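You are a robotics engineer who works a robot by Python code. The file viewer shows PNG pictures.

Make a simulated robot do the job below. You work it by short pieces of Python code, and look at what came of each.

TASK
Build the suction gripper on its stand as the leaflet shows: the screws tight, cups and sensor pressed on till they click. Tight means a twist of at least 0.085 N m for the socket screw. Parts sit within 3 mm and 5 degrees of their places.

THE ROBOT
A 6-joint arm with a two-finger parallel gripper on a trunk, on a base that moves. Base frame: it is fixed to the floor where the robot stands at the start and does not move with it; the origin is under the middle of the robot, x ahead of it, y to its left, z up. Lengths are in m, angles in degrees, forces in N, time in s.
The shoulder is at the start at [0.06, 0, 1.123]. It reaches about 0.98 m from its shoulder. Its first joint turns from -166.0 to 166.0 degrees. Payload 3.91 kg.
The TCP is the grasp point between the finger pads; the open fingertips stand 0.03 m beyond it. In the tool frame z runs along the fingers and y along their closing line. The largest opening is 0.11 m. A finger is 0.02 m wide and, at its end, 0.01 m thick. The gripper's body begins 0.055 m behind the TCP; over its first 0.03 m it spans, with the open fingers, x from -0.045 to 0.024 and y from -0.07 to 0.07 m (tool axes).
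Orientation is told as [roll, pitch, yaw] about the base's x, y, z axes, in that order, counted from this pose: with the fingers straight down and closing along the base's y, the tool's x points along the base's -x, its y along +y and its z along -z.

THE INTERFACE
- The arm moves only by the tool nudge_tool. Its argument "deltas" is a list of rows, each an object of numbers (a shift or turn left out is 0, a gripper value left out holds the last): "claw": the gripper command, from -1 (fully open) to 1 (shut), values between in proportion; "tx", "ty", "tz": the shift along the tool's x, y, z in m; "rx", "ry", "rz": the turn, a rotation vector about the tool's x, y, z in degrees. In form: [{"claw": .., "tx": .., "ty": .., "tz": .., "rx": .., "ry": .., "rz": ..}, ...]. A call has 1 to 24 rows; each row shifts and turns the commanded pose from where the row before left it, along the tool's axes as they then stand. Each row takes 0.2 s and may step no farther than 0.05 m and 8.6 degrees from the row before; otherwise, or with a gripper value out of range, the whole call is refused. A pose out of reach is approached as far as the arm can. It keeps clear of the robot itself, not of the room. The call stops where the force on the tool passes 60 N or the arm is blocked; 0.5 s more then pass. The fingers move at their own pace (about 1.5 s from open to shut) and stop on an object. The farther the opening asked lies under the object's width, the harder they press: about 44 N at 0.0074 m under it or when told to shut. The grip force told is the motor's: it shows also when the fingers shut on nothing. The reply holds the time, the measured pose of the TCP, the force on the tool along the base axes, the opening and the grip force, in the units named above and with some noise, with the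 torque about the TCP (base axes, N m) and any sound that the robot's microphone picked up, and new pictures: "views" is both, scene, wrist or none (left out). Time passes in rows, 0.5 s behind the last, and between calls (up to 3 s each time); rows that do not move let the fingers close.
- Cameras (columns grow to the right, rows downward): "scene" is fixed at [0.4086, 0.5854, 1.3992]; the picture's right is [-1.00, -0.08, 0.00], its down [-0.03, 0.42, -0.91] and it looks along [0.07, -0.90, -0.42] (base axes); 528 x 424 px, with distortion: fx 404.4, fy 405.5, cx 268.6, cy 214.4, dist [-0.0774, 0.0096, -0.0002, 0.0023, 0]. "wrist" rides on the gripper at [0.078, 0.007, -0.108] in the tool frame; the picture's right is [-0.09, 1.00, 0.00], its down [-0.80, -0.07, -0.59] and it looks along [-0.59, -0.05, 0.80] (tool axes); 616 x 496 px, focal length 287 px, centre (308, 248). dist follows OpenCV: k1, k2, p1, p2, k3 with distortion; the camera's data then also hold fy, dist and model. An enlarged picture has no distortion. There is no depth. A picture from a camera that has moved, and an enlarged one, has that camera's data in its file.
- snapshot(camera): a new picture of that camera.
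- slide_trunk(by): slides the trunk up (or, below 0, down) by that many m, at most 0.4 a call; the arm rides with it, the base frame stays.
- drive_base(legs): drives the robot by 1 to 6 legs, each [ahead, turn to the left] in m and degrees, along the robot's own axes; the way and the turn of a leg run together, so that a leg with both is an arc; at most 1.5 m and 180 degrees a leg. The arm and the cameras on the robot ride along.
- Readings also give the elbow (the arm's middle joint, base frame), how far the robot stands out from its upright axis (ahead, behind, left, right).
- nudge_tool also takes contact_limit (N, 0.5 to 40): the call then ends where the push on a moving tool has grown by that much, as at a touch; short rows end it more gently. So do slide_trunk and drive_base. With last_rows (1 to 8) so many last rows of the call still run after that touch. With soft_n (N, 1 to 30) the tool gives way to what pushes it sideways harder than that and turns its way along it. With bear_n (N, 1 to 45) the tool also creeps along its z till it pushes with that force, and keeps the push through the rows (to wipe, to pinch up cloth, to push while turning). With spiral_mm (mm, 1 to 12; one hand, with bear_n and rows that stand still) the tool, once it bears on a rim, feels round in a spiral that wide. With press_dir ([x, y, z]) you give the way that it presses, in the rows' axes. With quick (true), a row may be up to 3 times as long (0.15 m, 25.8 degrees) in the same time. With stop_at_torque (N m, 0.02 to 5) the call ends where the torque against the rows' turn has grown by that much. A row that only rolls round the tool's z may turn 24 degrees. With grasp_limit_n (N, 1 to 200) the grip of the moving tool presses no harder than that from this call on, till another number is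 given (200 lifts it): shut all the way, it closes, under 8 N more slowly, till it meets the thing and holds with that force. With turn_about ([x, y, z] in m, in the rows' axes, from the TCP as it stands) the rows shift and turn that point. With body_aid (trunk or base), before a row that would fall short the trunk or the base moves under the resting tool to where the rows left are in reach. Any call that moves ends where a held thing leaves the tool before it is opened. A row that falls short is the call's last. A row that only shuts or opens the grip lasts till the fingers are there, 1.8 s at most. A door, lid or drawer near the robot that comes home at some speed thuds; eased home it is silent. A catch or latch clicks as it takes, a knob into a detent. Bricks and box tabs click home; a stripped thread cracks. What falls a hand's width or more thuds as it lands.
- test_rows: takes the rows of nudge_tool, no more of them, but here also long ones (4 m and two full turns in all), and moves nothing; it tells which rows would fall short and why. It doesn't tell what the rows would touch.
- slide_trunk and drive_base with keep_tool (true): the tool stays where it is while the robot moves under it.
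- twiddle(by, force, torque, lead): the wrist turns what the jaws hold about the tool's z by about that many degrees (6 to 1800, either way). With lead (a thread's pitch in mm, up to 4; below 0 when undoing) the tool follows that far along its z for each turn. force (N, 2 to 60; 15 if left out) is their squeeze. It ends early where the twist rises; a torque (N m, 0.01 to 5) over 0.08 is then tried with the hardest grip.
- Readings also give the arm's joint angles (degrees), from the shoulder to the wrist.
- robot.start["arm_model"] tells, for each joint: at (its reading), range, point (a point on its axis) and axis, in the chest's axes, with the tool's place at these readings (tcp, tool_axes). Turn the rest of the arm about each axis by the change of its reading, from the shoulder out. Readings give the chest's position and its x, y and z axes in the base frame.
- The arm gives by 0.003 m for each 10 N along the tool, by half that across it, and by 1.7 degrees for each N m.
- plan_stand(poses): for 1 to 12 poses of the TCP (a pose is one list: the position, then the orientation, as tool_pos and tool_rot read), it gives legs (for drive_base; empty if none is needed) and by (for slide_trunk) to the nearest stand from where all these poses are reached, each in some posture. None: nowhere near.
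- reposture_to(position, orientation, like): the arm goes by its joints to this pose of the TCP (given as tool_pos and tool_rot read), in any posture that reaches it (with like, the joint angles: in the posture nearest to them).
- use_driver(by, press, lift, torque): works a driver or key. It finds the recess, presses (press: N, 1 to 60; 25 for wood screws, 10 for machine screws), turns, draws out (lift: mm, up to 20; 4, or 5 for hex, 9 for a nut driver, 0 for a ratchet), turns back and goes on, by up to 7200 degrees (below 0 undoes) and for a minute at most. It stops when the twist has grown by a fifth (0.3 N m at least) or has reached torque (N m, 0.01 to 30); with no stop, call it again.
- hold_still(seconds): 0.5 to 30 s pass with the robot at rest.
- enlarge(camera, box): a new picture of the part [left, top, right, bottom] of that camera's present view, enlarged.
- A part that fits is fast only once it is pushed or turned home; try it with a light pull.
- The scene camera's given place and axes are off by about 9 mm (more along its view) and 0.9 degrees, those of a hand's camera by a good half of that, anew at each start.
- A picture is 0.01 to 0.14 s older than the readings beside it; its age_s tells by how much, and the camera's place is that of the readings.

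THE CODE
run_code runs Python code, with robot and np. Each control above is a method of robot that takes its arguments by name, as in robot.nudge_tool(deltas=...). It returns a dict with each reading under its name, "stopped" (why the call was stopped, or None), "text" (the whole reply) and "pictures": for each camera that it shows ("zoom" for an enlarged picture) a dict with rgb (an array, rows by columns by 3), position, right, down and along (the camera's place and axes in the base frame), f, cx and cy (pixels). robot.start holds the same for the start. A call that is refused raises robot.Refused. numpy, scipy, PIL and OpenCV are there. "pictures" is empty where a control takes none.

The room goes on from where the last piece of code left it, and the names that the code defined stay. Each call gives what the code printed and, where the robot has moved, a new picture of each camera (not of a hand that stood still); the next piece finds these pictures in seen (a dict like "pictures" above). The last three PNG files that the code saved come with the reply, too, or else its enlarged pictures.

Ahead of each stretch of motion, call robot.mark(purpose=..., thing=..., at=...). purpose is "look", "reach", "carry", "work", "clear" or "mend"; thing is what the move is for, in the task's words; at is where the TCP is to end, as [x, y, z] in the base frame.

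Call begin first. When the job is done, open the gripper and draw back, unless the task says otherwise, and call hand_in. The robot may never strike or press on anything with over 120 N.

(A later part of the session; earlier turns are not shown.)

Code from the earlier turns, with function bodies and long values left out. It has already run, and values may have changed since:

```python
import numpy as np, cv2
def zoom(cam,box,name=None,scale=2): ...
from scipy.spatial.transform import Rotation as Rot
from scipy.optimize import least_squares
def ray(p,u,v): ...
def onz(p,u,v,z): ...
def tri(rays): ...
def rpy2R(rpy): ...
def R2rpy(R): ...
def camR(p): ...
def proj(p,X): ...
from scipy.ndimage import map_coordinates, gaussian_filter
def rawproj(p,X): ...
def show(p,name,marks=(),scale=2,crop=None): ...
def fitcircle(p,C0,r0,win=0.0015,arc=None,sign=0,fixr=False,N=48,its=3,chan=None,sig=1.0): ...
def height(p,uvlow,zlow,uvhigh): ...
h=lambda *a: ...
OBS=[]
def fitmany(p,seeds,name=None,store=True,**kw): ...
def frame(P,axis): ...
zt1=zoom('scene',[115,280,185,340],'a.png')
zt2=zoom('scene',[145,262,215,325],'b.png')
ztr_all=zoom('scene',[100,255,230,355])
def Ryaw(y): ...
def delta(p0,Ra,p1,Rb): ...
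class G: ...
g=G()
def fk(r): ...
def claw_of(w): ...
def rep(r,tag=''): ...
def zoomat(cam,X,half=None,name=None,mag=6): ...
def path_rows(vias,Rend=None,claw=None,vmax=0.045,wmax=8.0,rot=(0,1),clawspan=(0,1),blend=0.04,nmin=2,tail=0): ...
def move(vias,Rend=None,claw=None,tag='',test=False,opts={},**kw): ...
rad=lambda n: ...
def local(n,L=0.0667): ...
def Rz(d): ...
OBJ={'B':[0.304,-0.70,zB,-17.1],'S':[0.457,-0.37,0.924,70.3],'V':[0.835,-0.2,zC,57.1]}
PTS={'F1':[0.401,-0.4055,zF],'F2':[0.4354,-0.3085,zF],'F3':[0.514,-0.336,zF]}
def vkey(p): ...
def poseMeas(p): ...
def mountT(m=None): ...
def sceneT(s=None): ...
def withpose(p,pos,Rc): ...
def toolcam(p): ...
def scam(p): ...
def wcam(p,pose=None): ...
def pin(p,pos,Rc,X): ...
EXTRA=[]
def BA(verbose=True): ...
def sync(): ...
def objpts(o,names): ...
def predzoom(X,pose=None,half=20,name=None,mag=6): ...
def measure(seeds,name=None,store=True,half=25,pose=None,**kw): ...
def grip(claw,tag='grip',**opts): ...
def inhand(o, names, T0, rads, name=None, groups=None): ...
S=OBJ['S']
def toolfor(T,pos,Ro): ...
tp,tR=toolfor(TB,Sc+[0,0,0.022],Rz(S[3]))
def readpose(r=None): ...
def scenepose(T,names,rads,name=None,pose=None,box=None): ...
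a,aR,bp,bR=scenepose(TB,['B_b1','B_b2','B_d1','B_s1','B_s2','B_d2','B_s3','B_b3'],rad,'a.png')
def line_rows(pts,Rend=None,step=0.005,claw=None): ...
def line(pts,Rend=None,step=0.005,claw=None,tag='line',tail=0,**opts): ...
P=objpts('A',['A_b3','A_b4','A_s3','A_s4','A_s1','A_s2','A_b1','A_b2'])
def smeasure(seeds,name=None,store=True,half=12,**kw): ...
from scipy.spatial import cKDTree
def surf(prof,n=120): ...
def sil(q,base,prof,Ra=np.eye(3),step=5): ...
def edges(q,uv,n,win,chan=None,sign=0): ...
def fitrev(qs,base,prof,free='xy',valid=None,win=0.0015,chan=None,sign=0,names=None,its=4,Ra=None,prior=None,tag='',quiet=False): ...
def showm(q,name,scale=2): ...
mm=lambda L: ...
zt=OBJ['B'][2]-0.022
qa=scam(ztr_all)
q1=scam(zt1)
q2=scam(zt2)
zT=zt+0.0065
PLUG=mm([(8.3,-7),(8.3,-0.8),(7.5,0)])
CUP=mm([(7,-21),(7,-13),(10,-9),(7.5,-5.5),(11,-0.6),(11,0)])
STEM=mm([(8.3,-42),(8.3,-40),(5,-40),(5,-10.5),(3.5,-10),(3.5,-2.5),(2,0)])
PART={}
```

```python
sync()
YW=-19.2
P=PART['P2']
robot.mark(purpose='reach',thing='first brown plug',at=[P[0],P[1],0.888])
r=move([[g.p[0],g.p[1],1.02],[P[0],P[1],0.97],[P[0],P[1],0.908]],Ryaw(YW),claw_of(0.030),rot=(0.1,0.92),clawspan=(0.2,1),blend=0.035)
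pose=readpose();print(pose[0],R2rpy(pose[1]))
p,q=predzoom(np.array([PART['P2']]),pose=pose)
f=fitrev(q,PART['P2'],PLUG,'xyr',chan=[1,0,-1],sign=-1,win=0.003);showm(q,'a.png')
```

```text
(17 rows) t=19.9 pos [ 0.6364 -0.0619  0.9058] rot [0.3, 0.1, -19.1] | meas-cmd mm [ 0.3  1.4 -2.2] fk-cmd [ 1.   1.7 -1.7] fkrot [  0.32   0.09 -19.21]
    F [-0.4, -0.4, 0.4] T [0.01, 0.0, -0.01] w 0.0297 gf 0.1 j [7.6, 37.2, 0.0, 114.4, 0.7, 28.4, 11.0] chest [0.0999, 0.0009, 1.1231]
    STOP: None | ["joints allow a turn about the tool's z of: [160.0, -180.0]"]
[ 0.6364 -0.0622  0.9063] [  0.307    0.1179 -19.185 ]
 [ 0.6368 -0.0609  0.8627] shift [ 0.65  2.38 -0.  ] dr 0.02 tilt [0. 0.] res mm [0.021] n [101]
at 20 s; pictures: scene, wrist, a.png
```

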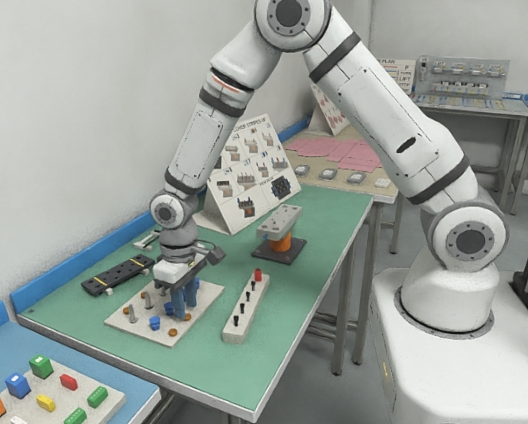

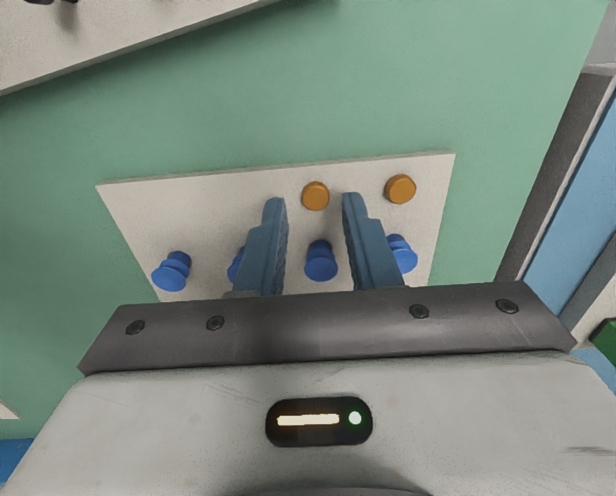

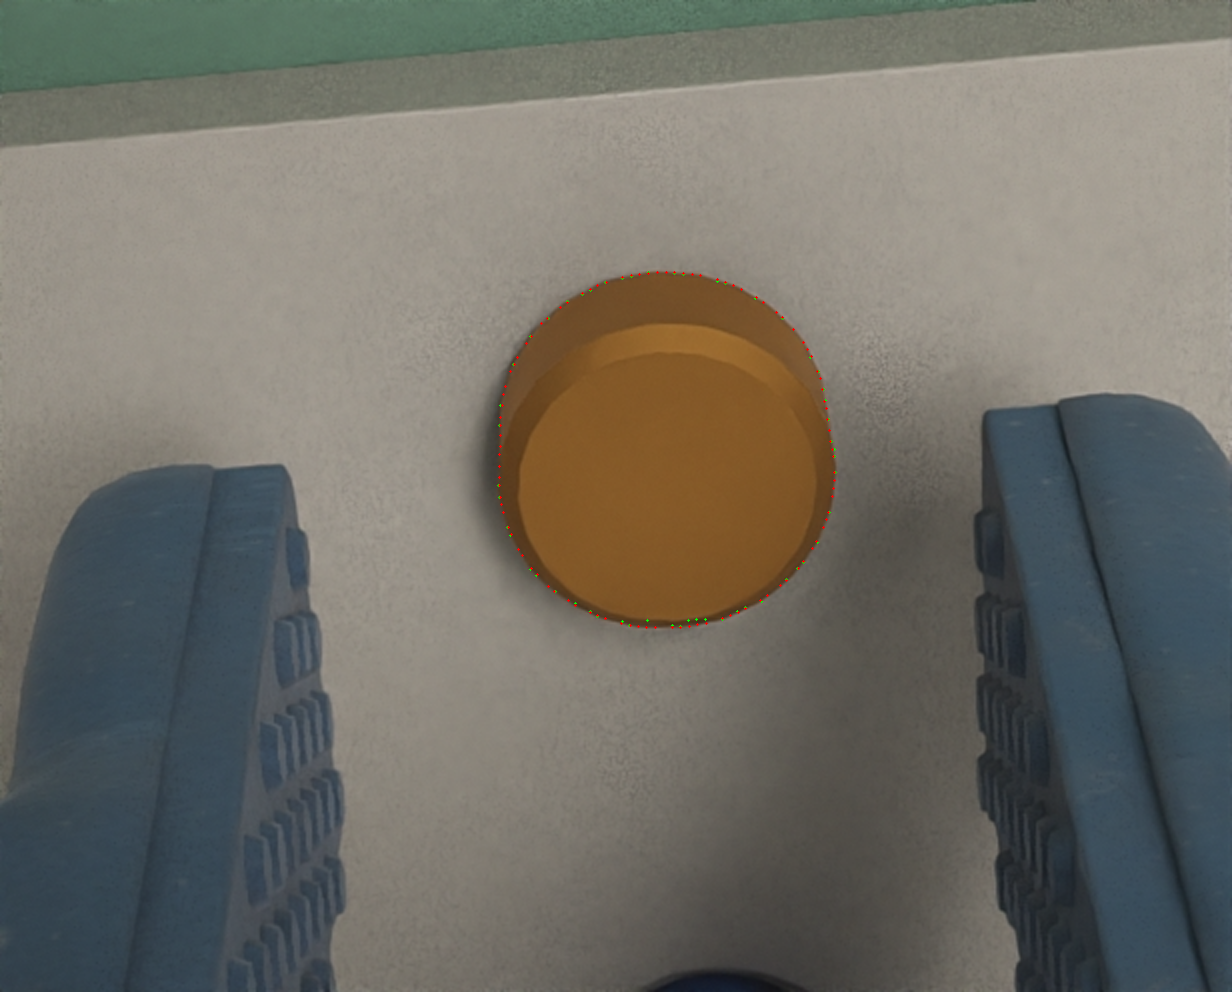

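```python
def addobs(p,q,n,pos):
    OBS.append((p,n,proj(q,pos)[0]));PTS.setdefault(n,list(pos))
addobs(p,q,'P2',f['pos'])
p_,q_=predzoom(np.array([PART['P1']]),pose=pose)
f1=fitrev(q_,PART['P1']+[0.0006,0.002,0],PLUG,'xyr',chan=[1,0,-1],sign=-1,win=0.002);addobs(p_,q_,'P1',f1['pos'])
for n in ['C2','C4']:
    p_,q_=predzoom(np.array([PART[n]]),pose=pose)
    c=fitcircle(q_,PART[n]+[0.0006,0.002,0],0.011,win=0.002,arc=(-100,60),fixr=False);print(n,c['C'],c['r'],c['res'])
    addobs(p_,q_,n,c['C']);show(q_,'a.png' if n=='C2' else 'b.png',[(c['ring'],(255,0,0))])
for n in ['P1','P2','C2','C4']:
    zz=zt1 if n=='P1' else zt2
    OBS.append((zz,n,proj(q1 if n=='P1' else q2,PART[n])[0]))
EXTRA.append(lambda O,P,V:[(P['P1'][2]-P['P2'][2])/0.0001,(P['C2'][2]-P['C4'][2])/0.0002])
BA()
for n in ['P1','P2','C2','C4']: print(n,np.array(PTS[n]))
print(g.views[g.last['clock']][0],R2rpy(g.views[g.last['clock']][1]))
```

```text
[ 0.6531 -0.013   0.8627] shift [ 0.16  0.71 -0.  ] dr 0.01 tilt [-0.  0.] res mm [0.027] n [103]
C2 [ 0.6771 -0.0747  0.8772] 0.01102805334076827 1.7973442588433038e-05
C4 [ 0.6444 -0.1693  0.8772] 0.010982055257362105 1.6065529129454664e-05
cost 24.7 n 287 mount mm [ 1.3469 -4.3226 -1.7501] ± [0.41 0.23 0.78] deg [-0.3488  0.3468 -0.1268] ± [0.06 0.07 0.05]
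scene mm [ 9.1066 -6.5239  1.5503] deg [-0.0098 -0.0424 -0.0608] L 0.067 fing [-0.3915  0.3726  0.0207]
B [  0.3056  -0.7065   0.8717 -16.9578] ± [0.46 0.31 0.86]
S [ 0.4615 -0.3709  0.9244 70.5134] ± [0.39 0.31 0.83]
V [ 0.8404 -0.2015  0.8682 57.161 ] ± [0.62 1.15 0.98]
A [ 0.4611 -0.3714  0.9464 70.7774] ± [0.38 0.44 0.77]
wrist rms px 0.12 []
scene rms px 0.17 []
fing rms px 1.5 []
P1 [ 0.6517 -0.0133  0.8649]
P2 [ 0.6355 -0.0606  0.8649]
C2 [ 0.6762 -0.0745  0.8781]
C4 [ 0.6436 -0.1685  0.8781]
[ 0.6363 -0.0623  0.9064] [  0.3029   0.1558 -19.1887]
at 20 s; pictures: a.png, b.png
```

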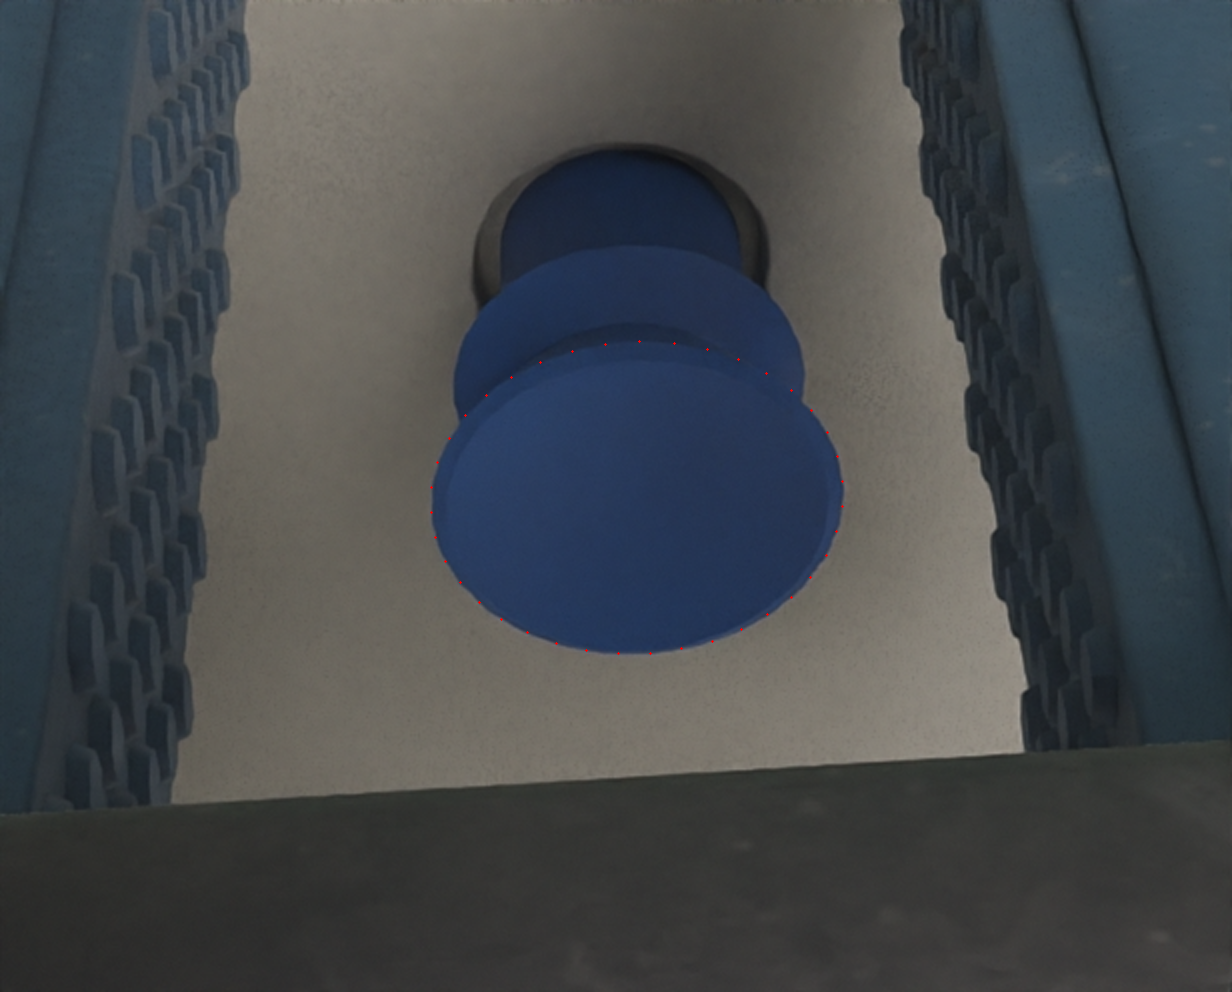

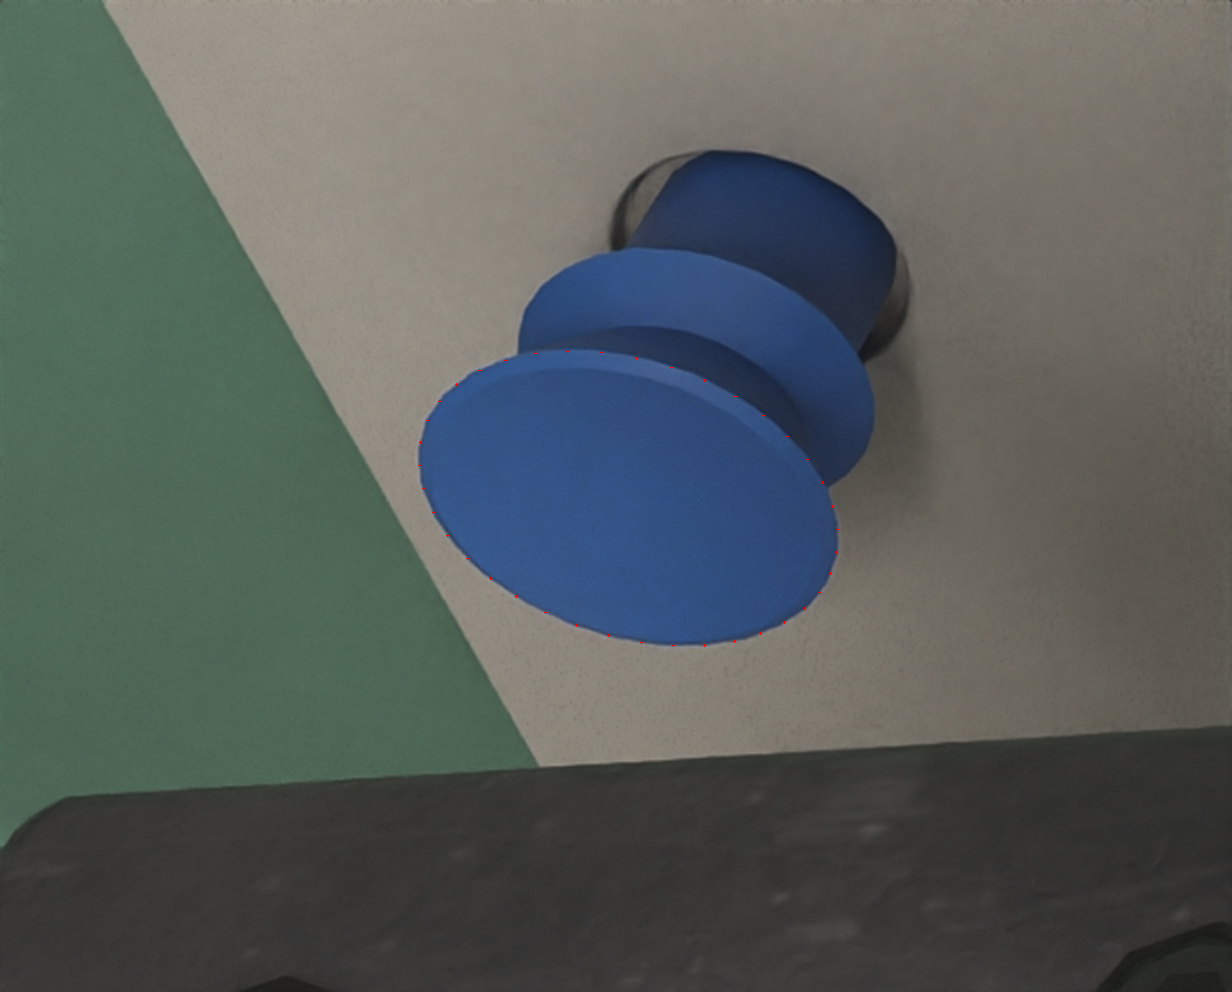

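```python
sync()
zT=0.8579
PLUG=mm([(8.18,-7),(8.18,-1.0),(7.2,0)])
for n in ['P1','P2']: PART[n]=np.array(PTS[n])
q1=scam(zt1);q2=scam(zt2)
for n in ['P3','P4']: PART[n]=fitrev(q1,PART[n]+[0,0.0025,0.0022],PLUG,'xy',chan=[1,0,-1],sign=-1,tag=n,valid=(lambda X,nn,j:nn[:,0]<0.3))['pos']
P=PART['P2']
r=line([[P[0],P[1],0.900],[P[0],P[1],0.8895]],Ryaw(YW),contact_limit=4)
r=grip(1.0,grasp_limit_n=20)
```

```text
P3 [ 0.7682 -0.0695  0.8649] shift [-1.01 -0.02  0.  ] dr 0.00 tilt [ 0. -0.] res mm [0.064] n [21]
P4 [ 0.7498 -0.1252  0.8649] shift [-0.98  0.09 -0.  ] dr 0.00 tilt [0. 0.] res mm [0.036] n [19]
line (5 rows) t=21.2 pos [ 0.6356 -0.0605  0.8893] rot [-0.2, 0.0, -19.1] | meas-cmd mm [ 0.1  0.1 -0.2] fk-cmd [-0.1  0.8  0.1] fkrot [ -0.18  -0.02 -19.04]
    F [0.0, 1.3, 0.4] T [-0.03, 0.02, -0.02] w 0.0297 gf 0.1 j [7.2, 39.1, 0.0, 114.6, -0.4, 26.3, 12.2] chest [0.0997, 0.001, 1.123]
    STOP: None | ["joints allow a turn about the tool's z of: [160.0, -180.0]"]
grip t=22.4 pos [ 0.636  -0.0605  0.8893] rot [-0.2, 0.0, -19.1] | meas-cmd mm [ 0.5  0.1 -0.2] fk-cmd [-0.1  0.7 -0.2] fkrot [ -0.2    0.07 -19.14]
    F [0.0, -0.4, 1.0] T [0.0, 0.03, 0.02] w 0.0155 gf 18.1 j [7.2, 39.2, 0.0, 114.5, -0.4, 26.4, 12.3] chest [0.0996, 0.0009, 1.1231]
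    STOP: None | ['mean force: [-0.04, 0.13, 0.07]', "joints allow a turn about the tool's z of: [160.0, -180.0]"]
at 22 s; pictures: scene, wrist
```

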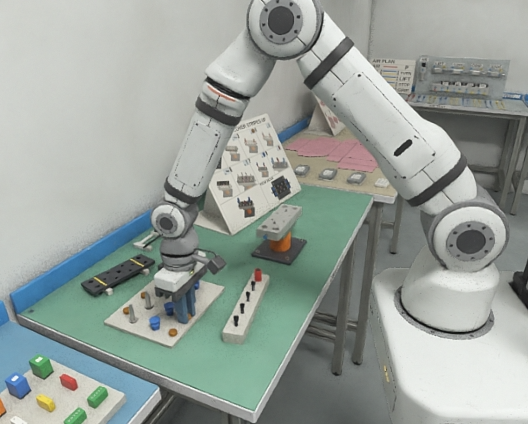

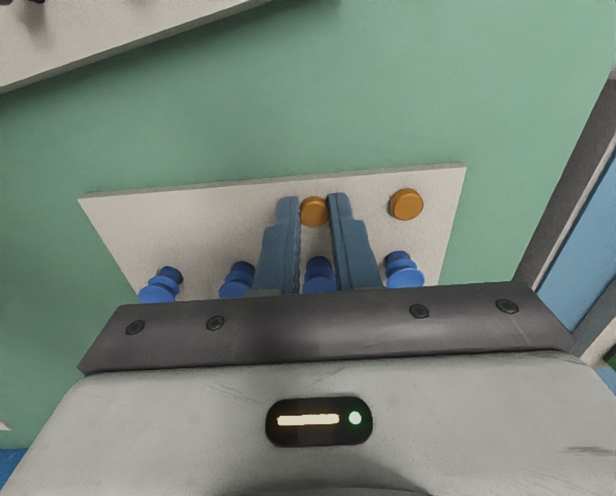

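```python
A=objpts('A',['A_b1','A_b2','A_b3','A_b4','A_s1','A_s2','A_s3','A_s4'])
T=A['A_b3']
robot.mark(purpose='carry',thing='first brown plug into its bore',at=[T[0],T[1],0.978])
r=move([[g.p[0],g.p[1],0.99],[T[0],T[1],1.025],[T[0],T[1],0.994]],Ryaw(YW),blend=0.04)
pose=readpose();print(pose[0],R2rpy(pose[1]))
p,q=predzoom(np.array([pose[0]+[0,0,-0.035]]),pose=pose,name='a.png')
ps=zoomat('scene',np.array([pose[0]+[0,0,-0.035]])-g.sc[:3],name='b.png',mag=8)
```

```text
(15 rows) t=25.8 pos [ 0.4515 -0.4385  0.995 ] rot [-0.2, 0.0, -19.1] | meas-cmd mm [-1.7  1.1  1. ] fk-cmd [-0.6  1.9  0.1] fkrot [ -0.1    0.1  -19.05]
    F [0.3, -0.4, -0.7] T [0.0, 0.01, 0.0] w 0.0155 gf 18.4 j [56.2, 32.2, 0.0, 104.3, -0.2, 43.5, -37.0] chest [0.0996, 0.0007, 1.1231]
    STOP: None | ["joints allow a turn about the tool's z of: [210.0, -130.0]"]
[ 0.4514 -0.4392  0.9952] [ -0.133    0.0443 -19.0636]
at 26 s; pictures: scene, wrist, a.png, b.png
```

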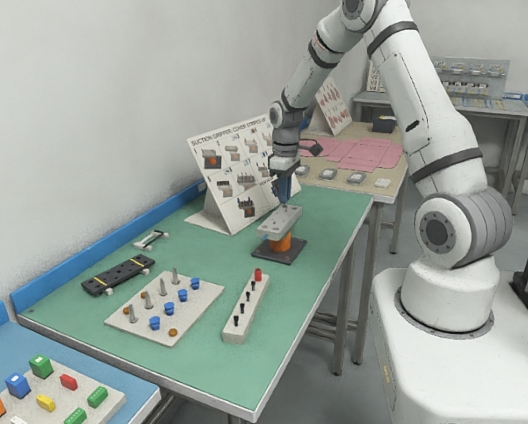

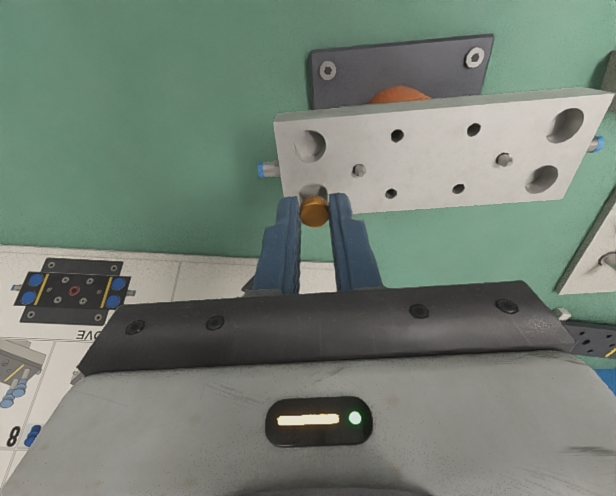

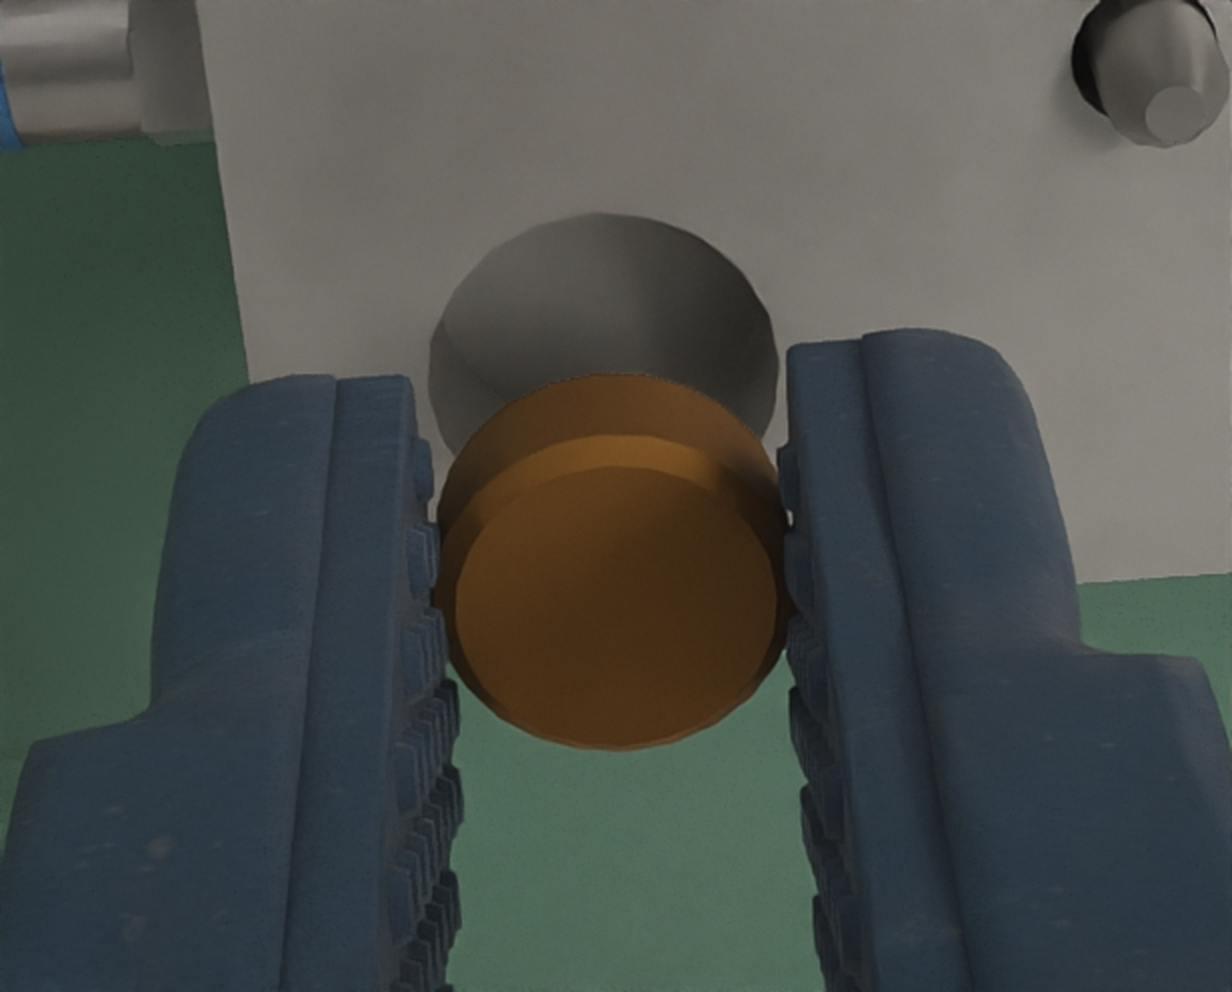

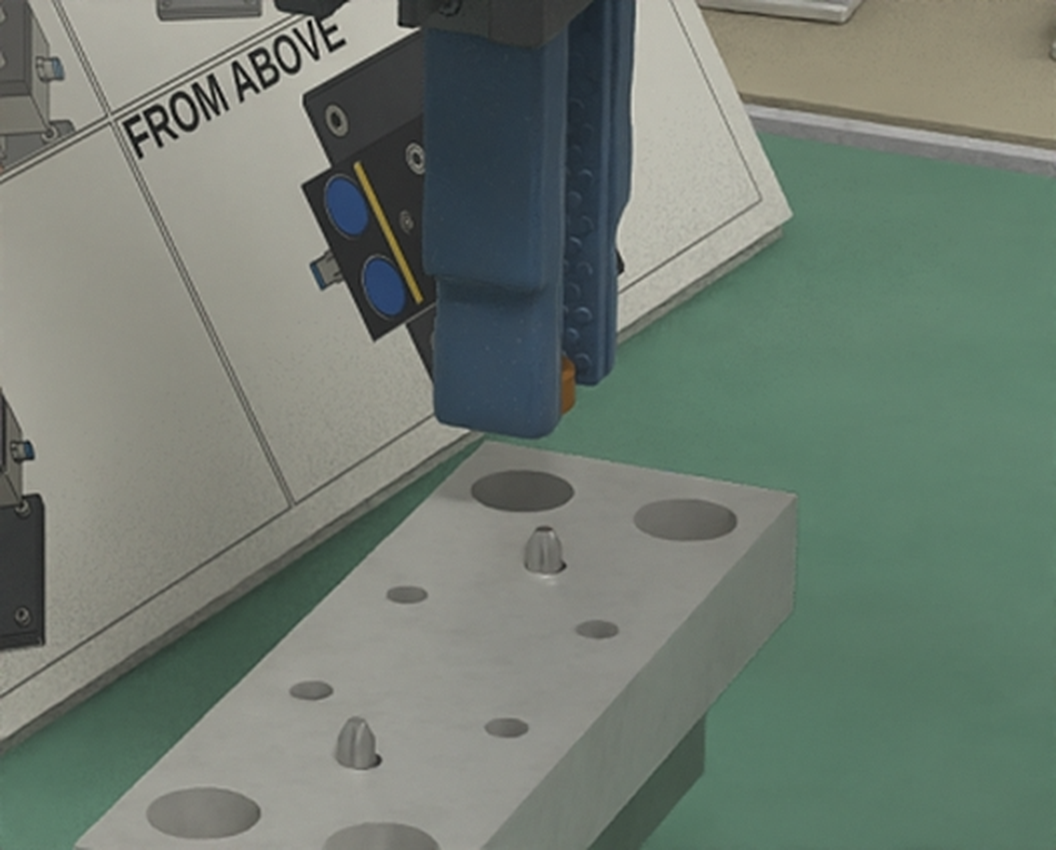

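```python
def locate(o,groups,rads=rad,pose=None,store=False,win=0.002,verbose=True,arcs={}):
    # tool pose from a known object's holes, with the readings as a prior
    pose=pose or readpose();obs=[]
    for grp in groups:
        P=objpts(o,grp)
        p,q=predzoom(np.array(list(P.values())),pose=pose,half=28 if any('_b' in n for n in grp) else 14)
        for n in grp:
            f=fitcircle(q,P[n],rads(n),win=min(win,rads(n)*.6),arc=arcs.get(n))
            if f['res']<0.00008 and abs(f['r']-rads(n))<0.0004:
                obs.append((p,n,P[n],f['uv']))
                if store: OBS.append((p,n,f['uv']))
            else: print('reject',n,f['res'],f['r'])
    t,Rm=mountT()
    def T(x): return pose[0]+x[:3],Rot.from_rotvec(x[3:]).as_matrix()@pose[1]
    def res(x):
        tp,tR=T(x)
        return np.concatenate([(pin(p,tp+tR@t,tR@Rm,X)-uv)/0.4 for p,n,X,uv in obs]+[x[:3]/0.0006,x[3:]/np.radians(0.07)])
    s=least_squares(res,np.zeros(6),x_scale=1e-3,loss='soft_l1')
    tp,tR=T(s.x)
    if verbose: print('located',np.round(tp,5),np.round(R2rpy(tR),2),'shift',np.round(s.x[:3]*1000,2),np.round(np.degrees(s.x[3:]),2),'n',len(obs),'cost %.1f'%s.cost)
    return tp,tR
pose=locate('A',[['A_b4','A_s3','A_s4'],['A_s1','A_s2','A_b1','A_b2']],store=True)
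BA()
pose=g.views[g.last['clock']];print(pose[0],R2rpy(pose[1]))
def plug_inhand(pose,name=None,z0=-0.0244):
    C=pose[0]+pose[1]@[0,0,-z0]
    p,q=predzoom(np.array([C]),pose=pose)
    f=fitcircle(q,C,0.0072,win=0.0012,N=72)
    for it in range(2):
        o,d=ray(q,*f['uv']);C=o+d*np.linalg.norm(f['C']-o)*RTOP/f['r']
        f=fitcircle(q,C,RTOP,win=0.0005,N=72)
    t=pose[1].T@(f['C']-pose[0]);print('plug top in tool mm',t*1000,'r',f['r'],f['res'])
    if name: show(q,name,[(f['ring'],(255,0,0))])
    return t,q
# top radius from the tray view
pp=[o[0] for o in OBS if o[1]=='P2' and o[0]['cam']=='wrist'][0]
f=fitcircle(wcam(pp),PTS['P2'],0.0072,win=0.0006,N=72);print(f['C'],f['r'],f['res']);RTOP=f['r']
t,q=plug_inhand(pose,'a.png')
C=pose[0]+pose[1]@t
for H in [0.008,0.0085,0.009,0.0095,0.01]:
    fitrev(q,C,[(0.00818,-H),(0.00818,-0.001),(0.0072,0)],'xy',chan=[1,0,-1],sign=-1,valid=lambda X,n,j:abs(n[:,1])>0.6,tag=str(H))
# bore depth
pb=[o[0] for o in OBS if o[1]=='A_b4'][-1];qb=wcam(pb);show(qb,'b.png',[(proj(qb,A['A_b4']+np.c_[0.0089*np.cos(np.arange(60)/9.5),0.0089*np.sin(np.arange(60)/9.5),np.full(60,-d)]),c) for d,c in[(0.011,(255,0,0)),(0.013,(0,255,0)),(0.015,(0,0,255))]])
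```

```text
located [ 0.4527 -0.4391  0.9952] [ -0.13   0.04 -19.09] shift [1.27 0.09 0.05] [-0.   -0.   -0.03] n 7 cost 1.5
cost 29.0 n 313 mount mm [ 1.2813 -4.2797 -1.6952] ± [0.37 0.21 0.72] deg [-0.3398  0.3352 -0.123 ] ± [0.06 0.06 0.05]
scene mm [ 8.6703 -6.5637  1.4755] deg [-0.0095 -0.0561 -0.0506] L 0.067 fing [-0.3987  0.3512  0.0191]
B [  0.3055  -0.7065   0.8716 -16.9672] ± [0.42 0.3  0.79]
S [ 0.4614 -0.3709  0.9243 70.5115] ± [0.36 0.31 0.76]
V [ 0.8403 -0.2016  0.8682 57.1568] ± [0.61 1.16 0.92]
A [ 0.4609 -0.3715  0.9463 70.7698] ± [0.35 0.32 0.73]
wrist rms px 0.11 []
scene rms px 0.17 []
fing rms px 1.5 []
[ 0.4524 -0.4391  0.9953] [ -0.1533  -0.0153 -19.0986]
[ 0.6357 -0.0607  0.8649] 0.007462598500891399 9.375799239913973e-05
plug top in tool mm [-0.9022 -0.0292 25.644 ] r 0.007461653515107999 6.60008796100663e-05
0.008 [ 0.4532 -0.4396  0.9696] shift [-0.02 -0.09 -0.  ] dr -0.00 tilt [0. 0.] res mm [0.08] n [61]
0.0085 [ 0.4531 -0.4396  0.9696] shift [-0.1 -0.1 -0. ] dr -0.00 tilt [0. 0.] res mm [0.102] n [60]
0.009 [ 0.4531 -0.4396  0.9696] shift [-0.13 -0.08 -0.  ] dr -0.00 tilt [ 0. -0.] res mm [0.032] n [44]
0.0095 [ 0.4531 -0.4396  0.9696] shift [-0.13 -0.1  -0.  ] dr -0.00 tilt [0. 0.] res mm [0.017] n [35]
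0.01 [ 0.4531 -0.4395  0.9696] shift [-0.13 -0.07  0.  ] dr 0.00 tilt [-0. -0.] res mm [0.015] n [31]
at 26 s; pictures: a.png, b.png
```

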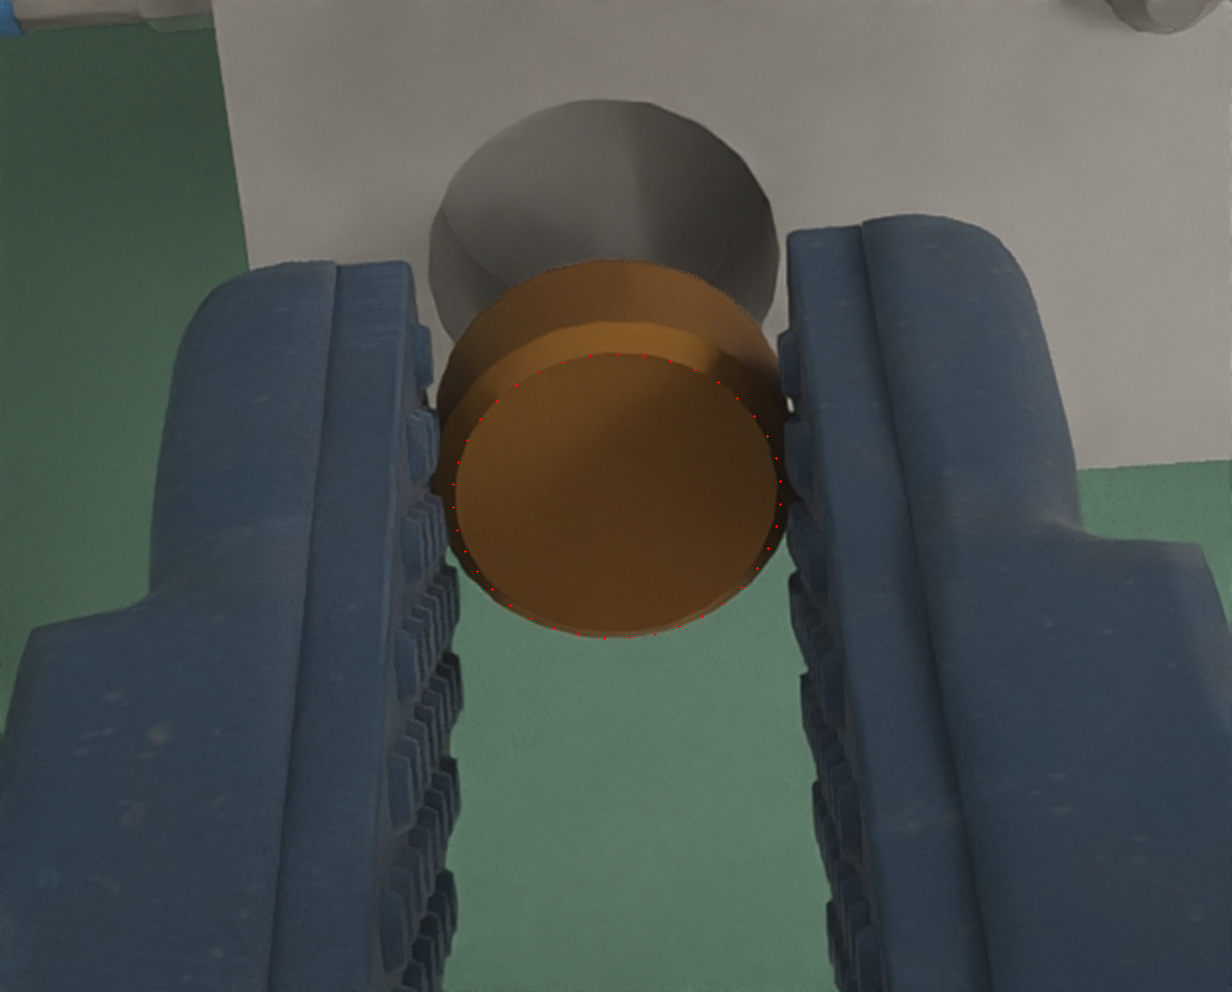

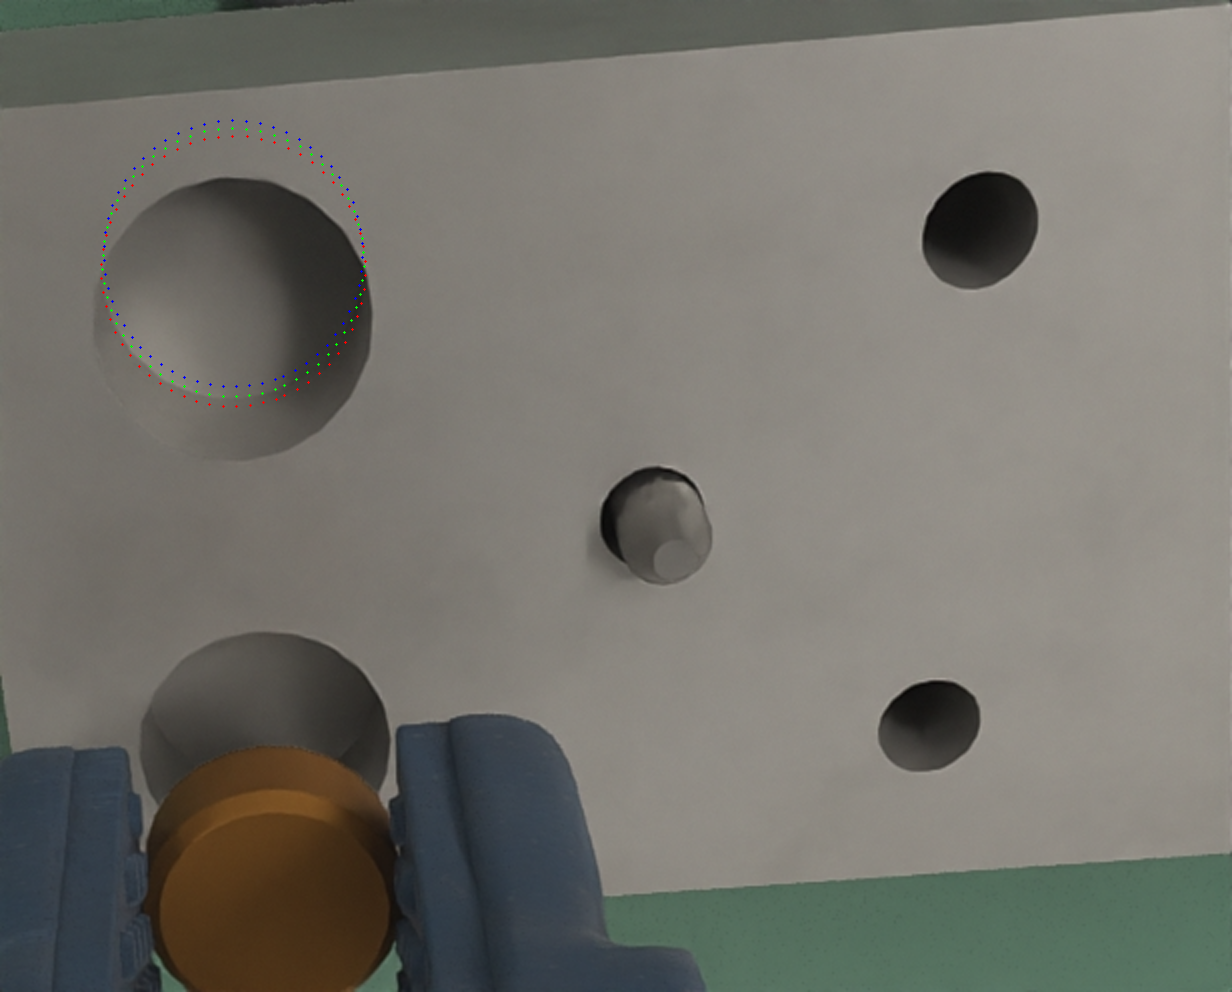

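```python
sync()
A=objpts('A',['A_b1','A_b2','A_b3','A_b4','A_s1','A_s2','A_s3','A_s4'])
T=A['A_b3'];t=np.array([-0.0005,0,0.025])
tp=T-Ryaw(YW)@t
r=line([[tp[0],tp[1],0.985],[tp[0],tp[1],0.9763]],Ryaw(YW),contact_limit=4)
pose=locate('A',[['A_b4','A_s3','A_s4']])
p,q=predzoom(np.array([pose[0]+[0,0,-0.03]]),pose=pose,name='a.png')
```

```text
line (5 rows) t=27.7 pos [ 0.4546 -0.4396  0.9772] rot [-0.2, 0.0, -19.1] | meas-cmd mm [ 2.1 -0.1  0.9] fk-cmd [0.7 0.9 0.2] fkrot [ -0.11   0.09 -19.14]
    F [-0.3, -0.2, 0.5] T [0.02, -0.02, 0.03] w 0.0155 gf 17.8 j [56.2, 34.0, 0.0, 104.5, -0.2, 41.5, -36.9] chest [0.0995, 0.0009, 1.123]
    STOP: stopped in row 5: the force on the tool changed by as much as was asked; the commanded pose now lies on the row's line, as far along as the tool got | ["joints allow a turn about the tool's z of: [210.0, -130.0]", "stopped in row 5: the force on the tool changed by as much as was asked; the commanded pose now lies on the row's line, as far along as the tool got"]
located [ 0.4536 -0.4396  0.9777] [ -0.15   0.05 -19.12] shift [-0.79  0.21  0.17] [0.   0.   0.01] n 3 cost 0.8
at 28 s; pictures: scene, wrist, a.png
```

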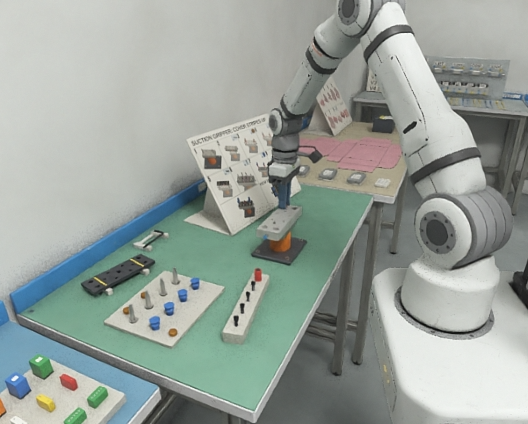

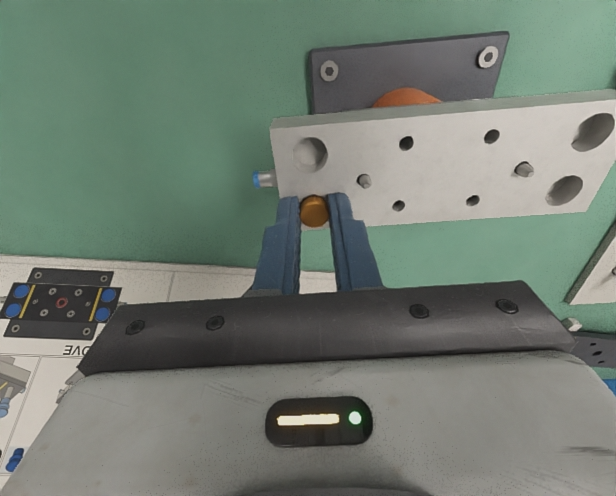

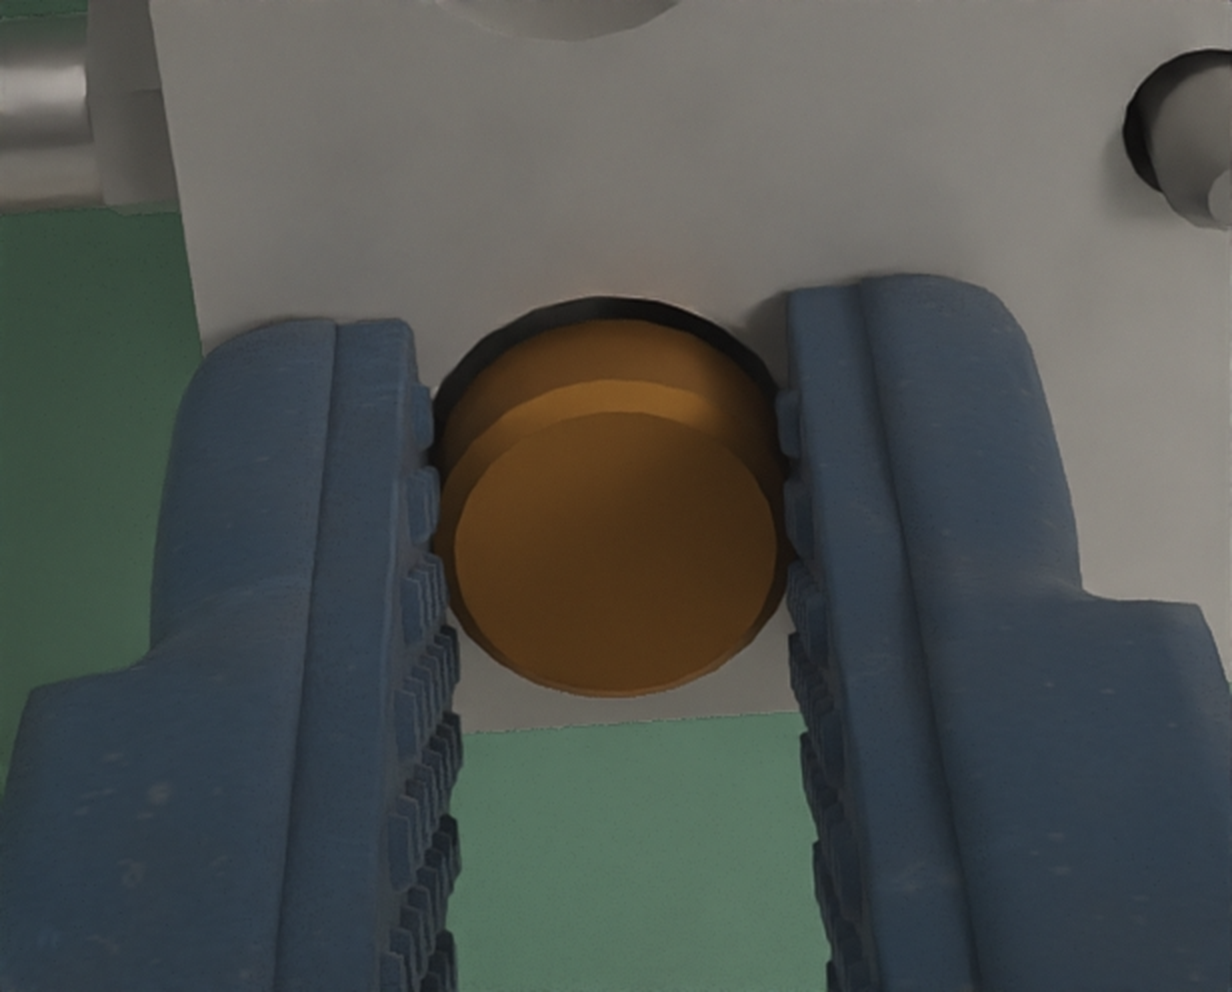

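```python
qq=wcam(pp)
for arc in [(40,280),(60,260)]:
    f=fitcircle(qq,PTS['P2'],0.0074,win=0.0005,N=90,arc=arc);print('tray top',f['C'],f['r'],f['res'])
    for z in [0.0235,0.0244,0.0256]:
        o,d=ray(q,*proj(q,pose[0]+pose[1]@[-0.0009,0,0.02564])[0]);C=o+d*(pose[0][2]-z-o[2])/d[2]
        f=fitcircle(q,C,0.0074,win=0.0005,N=90,arc=arc);print(z,f['C'],f['r'],f['res'])
print('bore',T)
f=fitcircle(q,T,0.0089,win=0.0004,N=60,arc=(110,210),fixr=True);print('rim',f['C'],f['res'])
for z in [0.948,0.947,0.946,0.945,0.944]:
    o,d=ray(q,308,160);Pn=o+d*(z-o[2])/d[2]
    f=fitcircle(q,Pn+Rz(YW)@[0.00818,0,0],0.00818,win=0.0004,N=60,arc=(110,210),fixr=True,chan=[1,0,-1],sign=-1);print('low edge',z,f['C'],f['res'])
ps=zoomat('scene',np.array([pose[0]+[0,0,-0.03]])-g.sc[:3],name='b.png',mag=12)
```

```text
tray top [ 0.6354 -0.0607  0.8649] 0.007264319834486059 2.2918829459619722e-05
0.0235 [ 0.453  -0.4394  0.9542] 0.007192445257538122 2.2124547419245886e-05
0.0244 [ 0.4535 -0.4396  0.9533] 0.007241005292259881 2.2242973022308567e-05
0.0256 [ 0.4541 -0.4399  0.9521] 0.007305619340187813 2.2810140608511657e-05
tray top [ 0.6354 -0.0607  0.8649] 0.0072655197424799185 1.7899893762218788e-05
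0.0235 [ 0.453  -0.4394  0.9542] 0.007186024087209893 2.0013922764745406e-05
0.0244 [ 0.4535 -0.4396  0.9533] 0.007234499182764823 2.0103738922801033e-05
0.0256 [ 0.4541 -0.4399  0.9521] 0.007299071603496112 2.0415131644779903e-05
bore [ 0.453  -0.4397  0.9463]
rim [ 0.453  -0.4397  0.9463] 1.6166245270796478e-05
low edge 0.948 [ 0.4527 -0.4394  0.948 ] 1.9731196233530555e-05
low edge 0.947 [ 0.4531 -0.4396  0.947 ] 1.4295173751559254e-05
low edge 0.946 [ 0.4536 -0.4398  0.946 ] 1.3438068554621346e-05
low edge 0.945 [ 0.454  -0.4399  0.945 ] 1.3711180100767217e-05
low edge 0.944 [ 0.4545 -0.4401  0.944 ] 2.1696238582721156e-05
at 28 s; pictures: b.png
```

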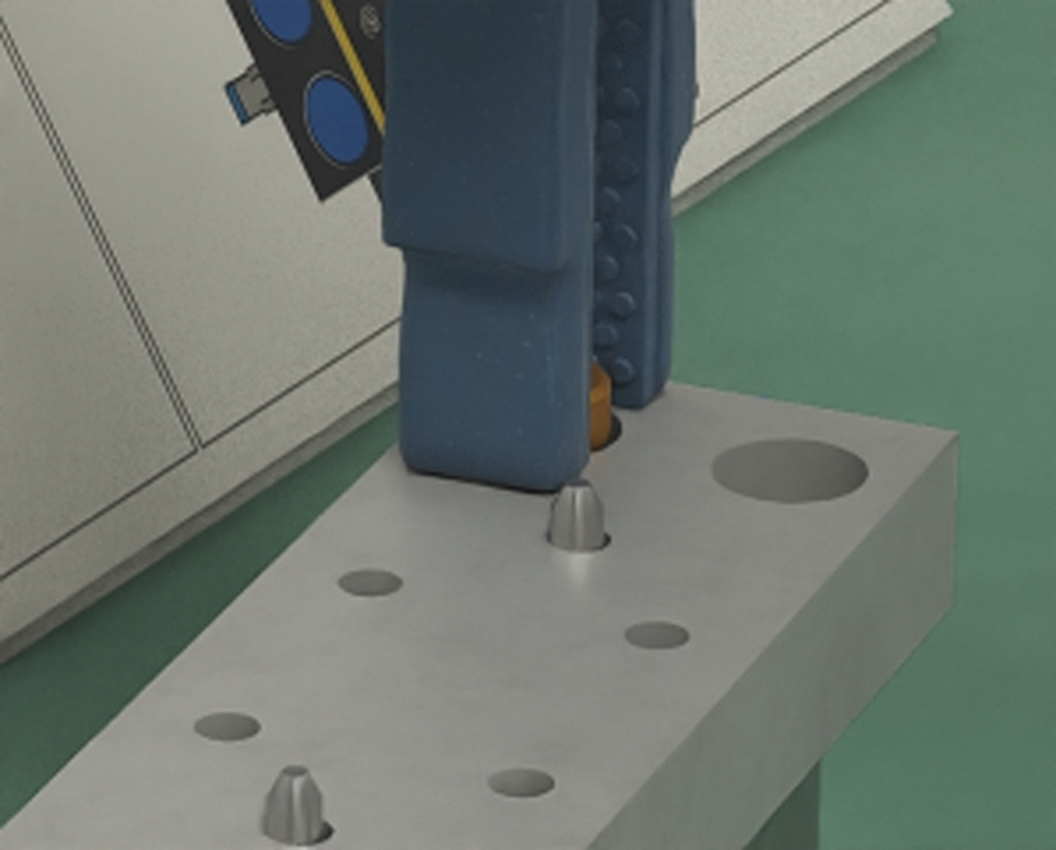

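```python
g.p,g.R=pose[0].copy(),pose[1].copy()
r=line([pose[0]+[-0.0007,0.0001,-0.0015]],None,contact_limit=4)
pose=locate('A',[['A_b4','A_s3','A_s4']])
p,q=predzoom(np.array([pose[0]+[0,0,-0.03]]),pose=pose,name='a.png')
```

```text
line (1 rows) t=28.1 pos [ 0.4545 -0.4396  0.9772] rot [-0.1, -0.1, -19.1] | meas-cmd mm [ 1.6 -0.1  1. ] fk-cmd [0.8 0.8 0.5] fkrot [ -0.13  -0.03 -19.02]
    F [1.9, 1.5, 3.8] T [0.08, -0.07, -0.01] w 0.0155 gf 18.3 j [56.2, 34.0, 0.0, 104.5, -0.1, 41.4, -37.1] chest [0.0996, 0.0011, 1.1231]
    STOP: None | ["joints allow a turn about the tool's z of: [210.0, -130.0]"]
located [ 0.4536 -0.4396  0.9776] [ -0.13  -0.05 -19.09] shift [-0.71  0.19  0.12] [ 0.01  0.   -0.02] n 3 cost 0.7
at 28 s; pictures: scene, wrist, a.png
```

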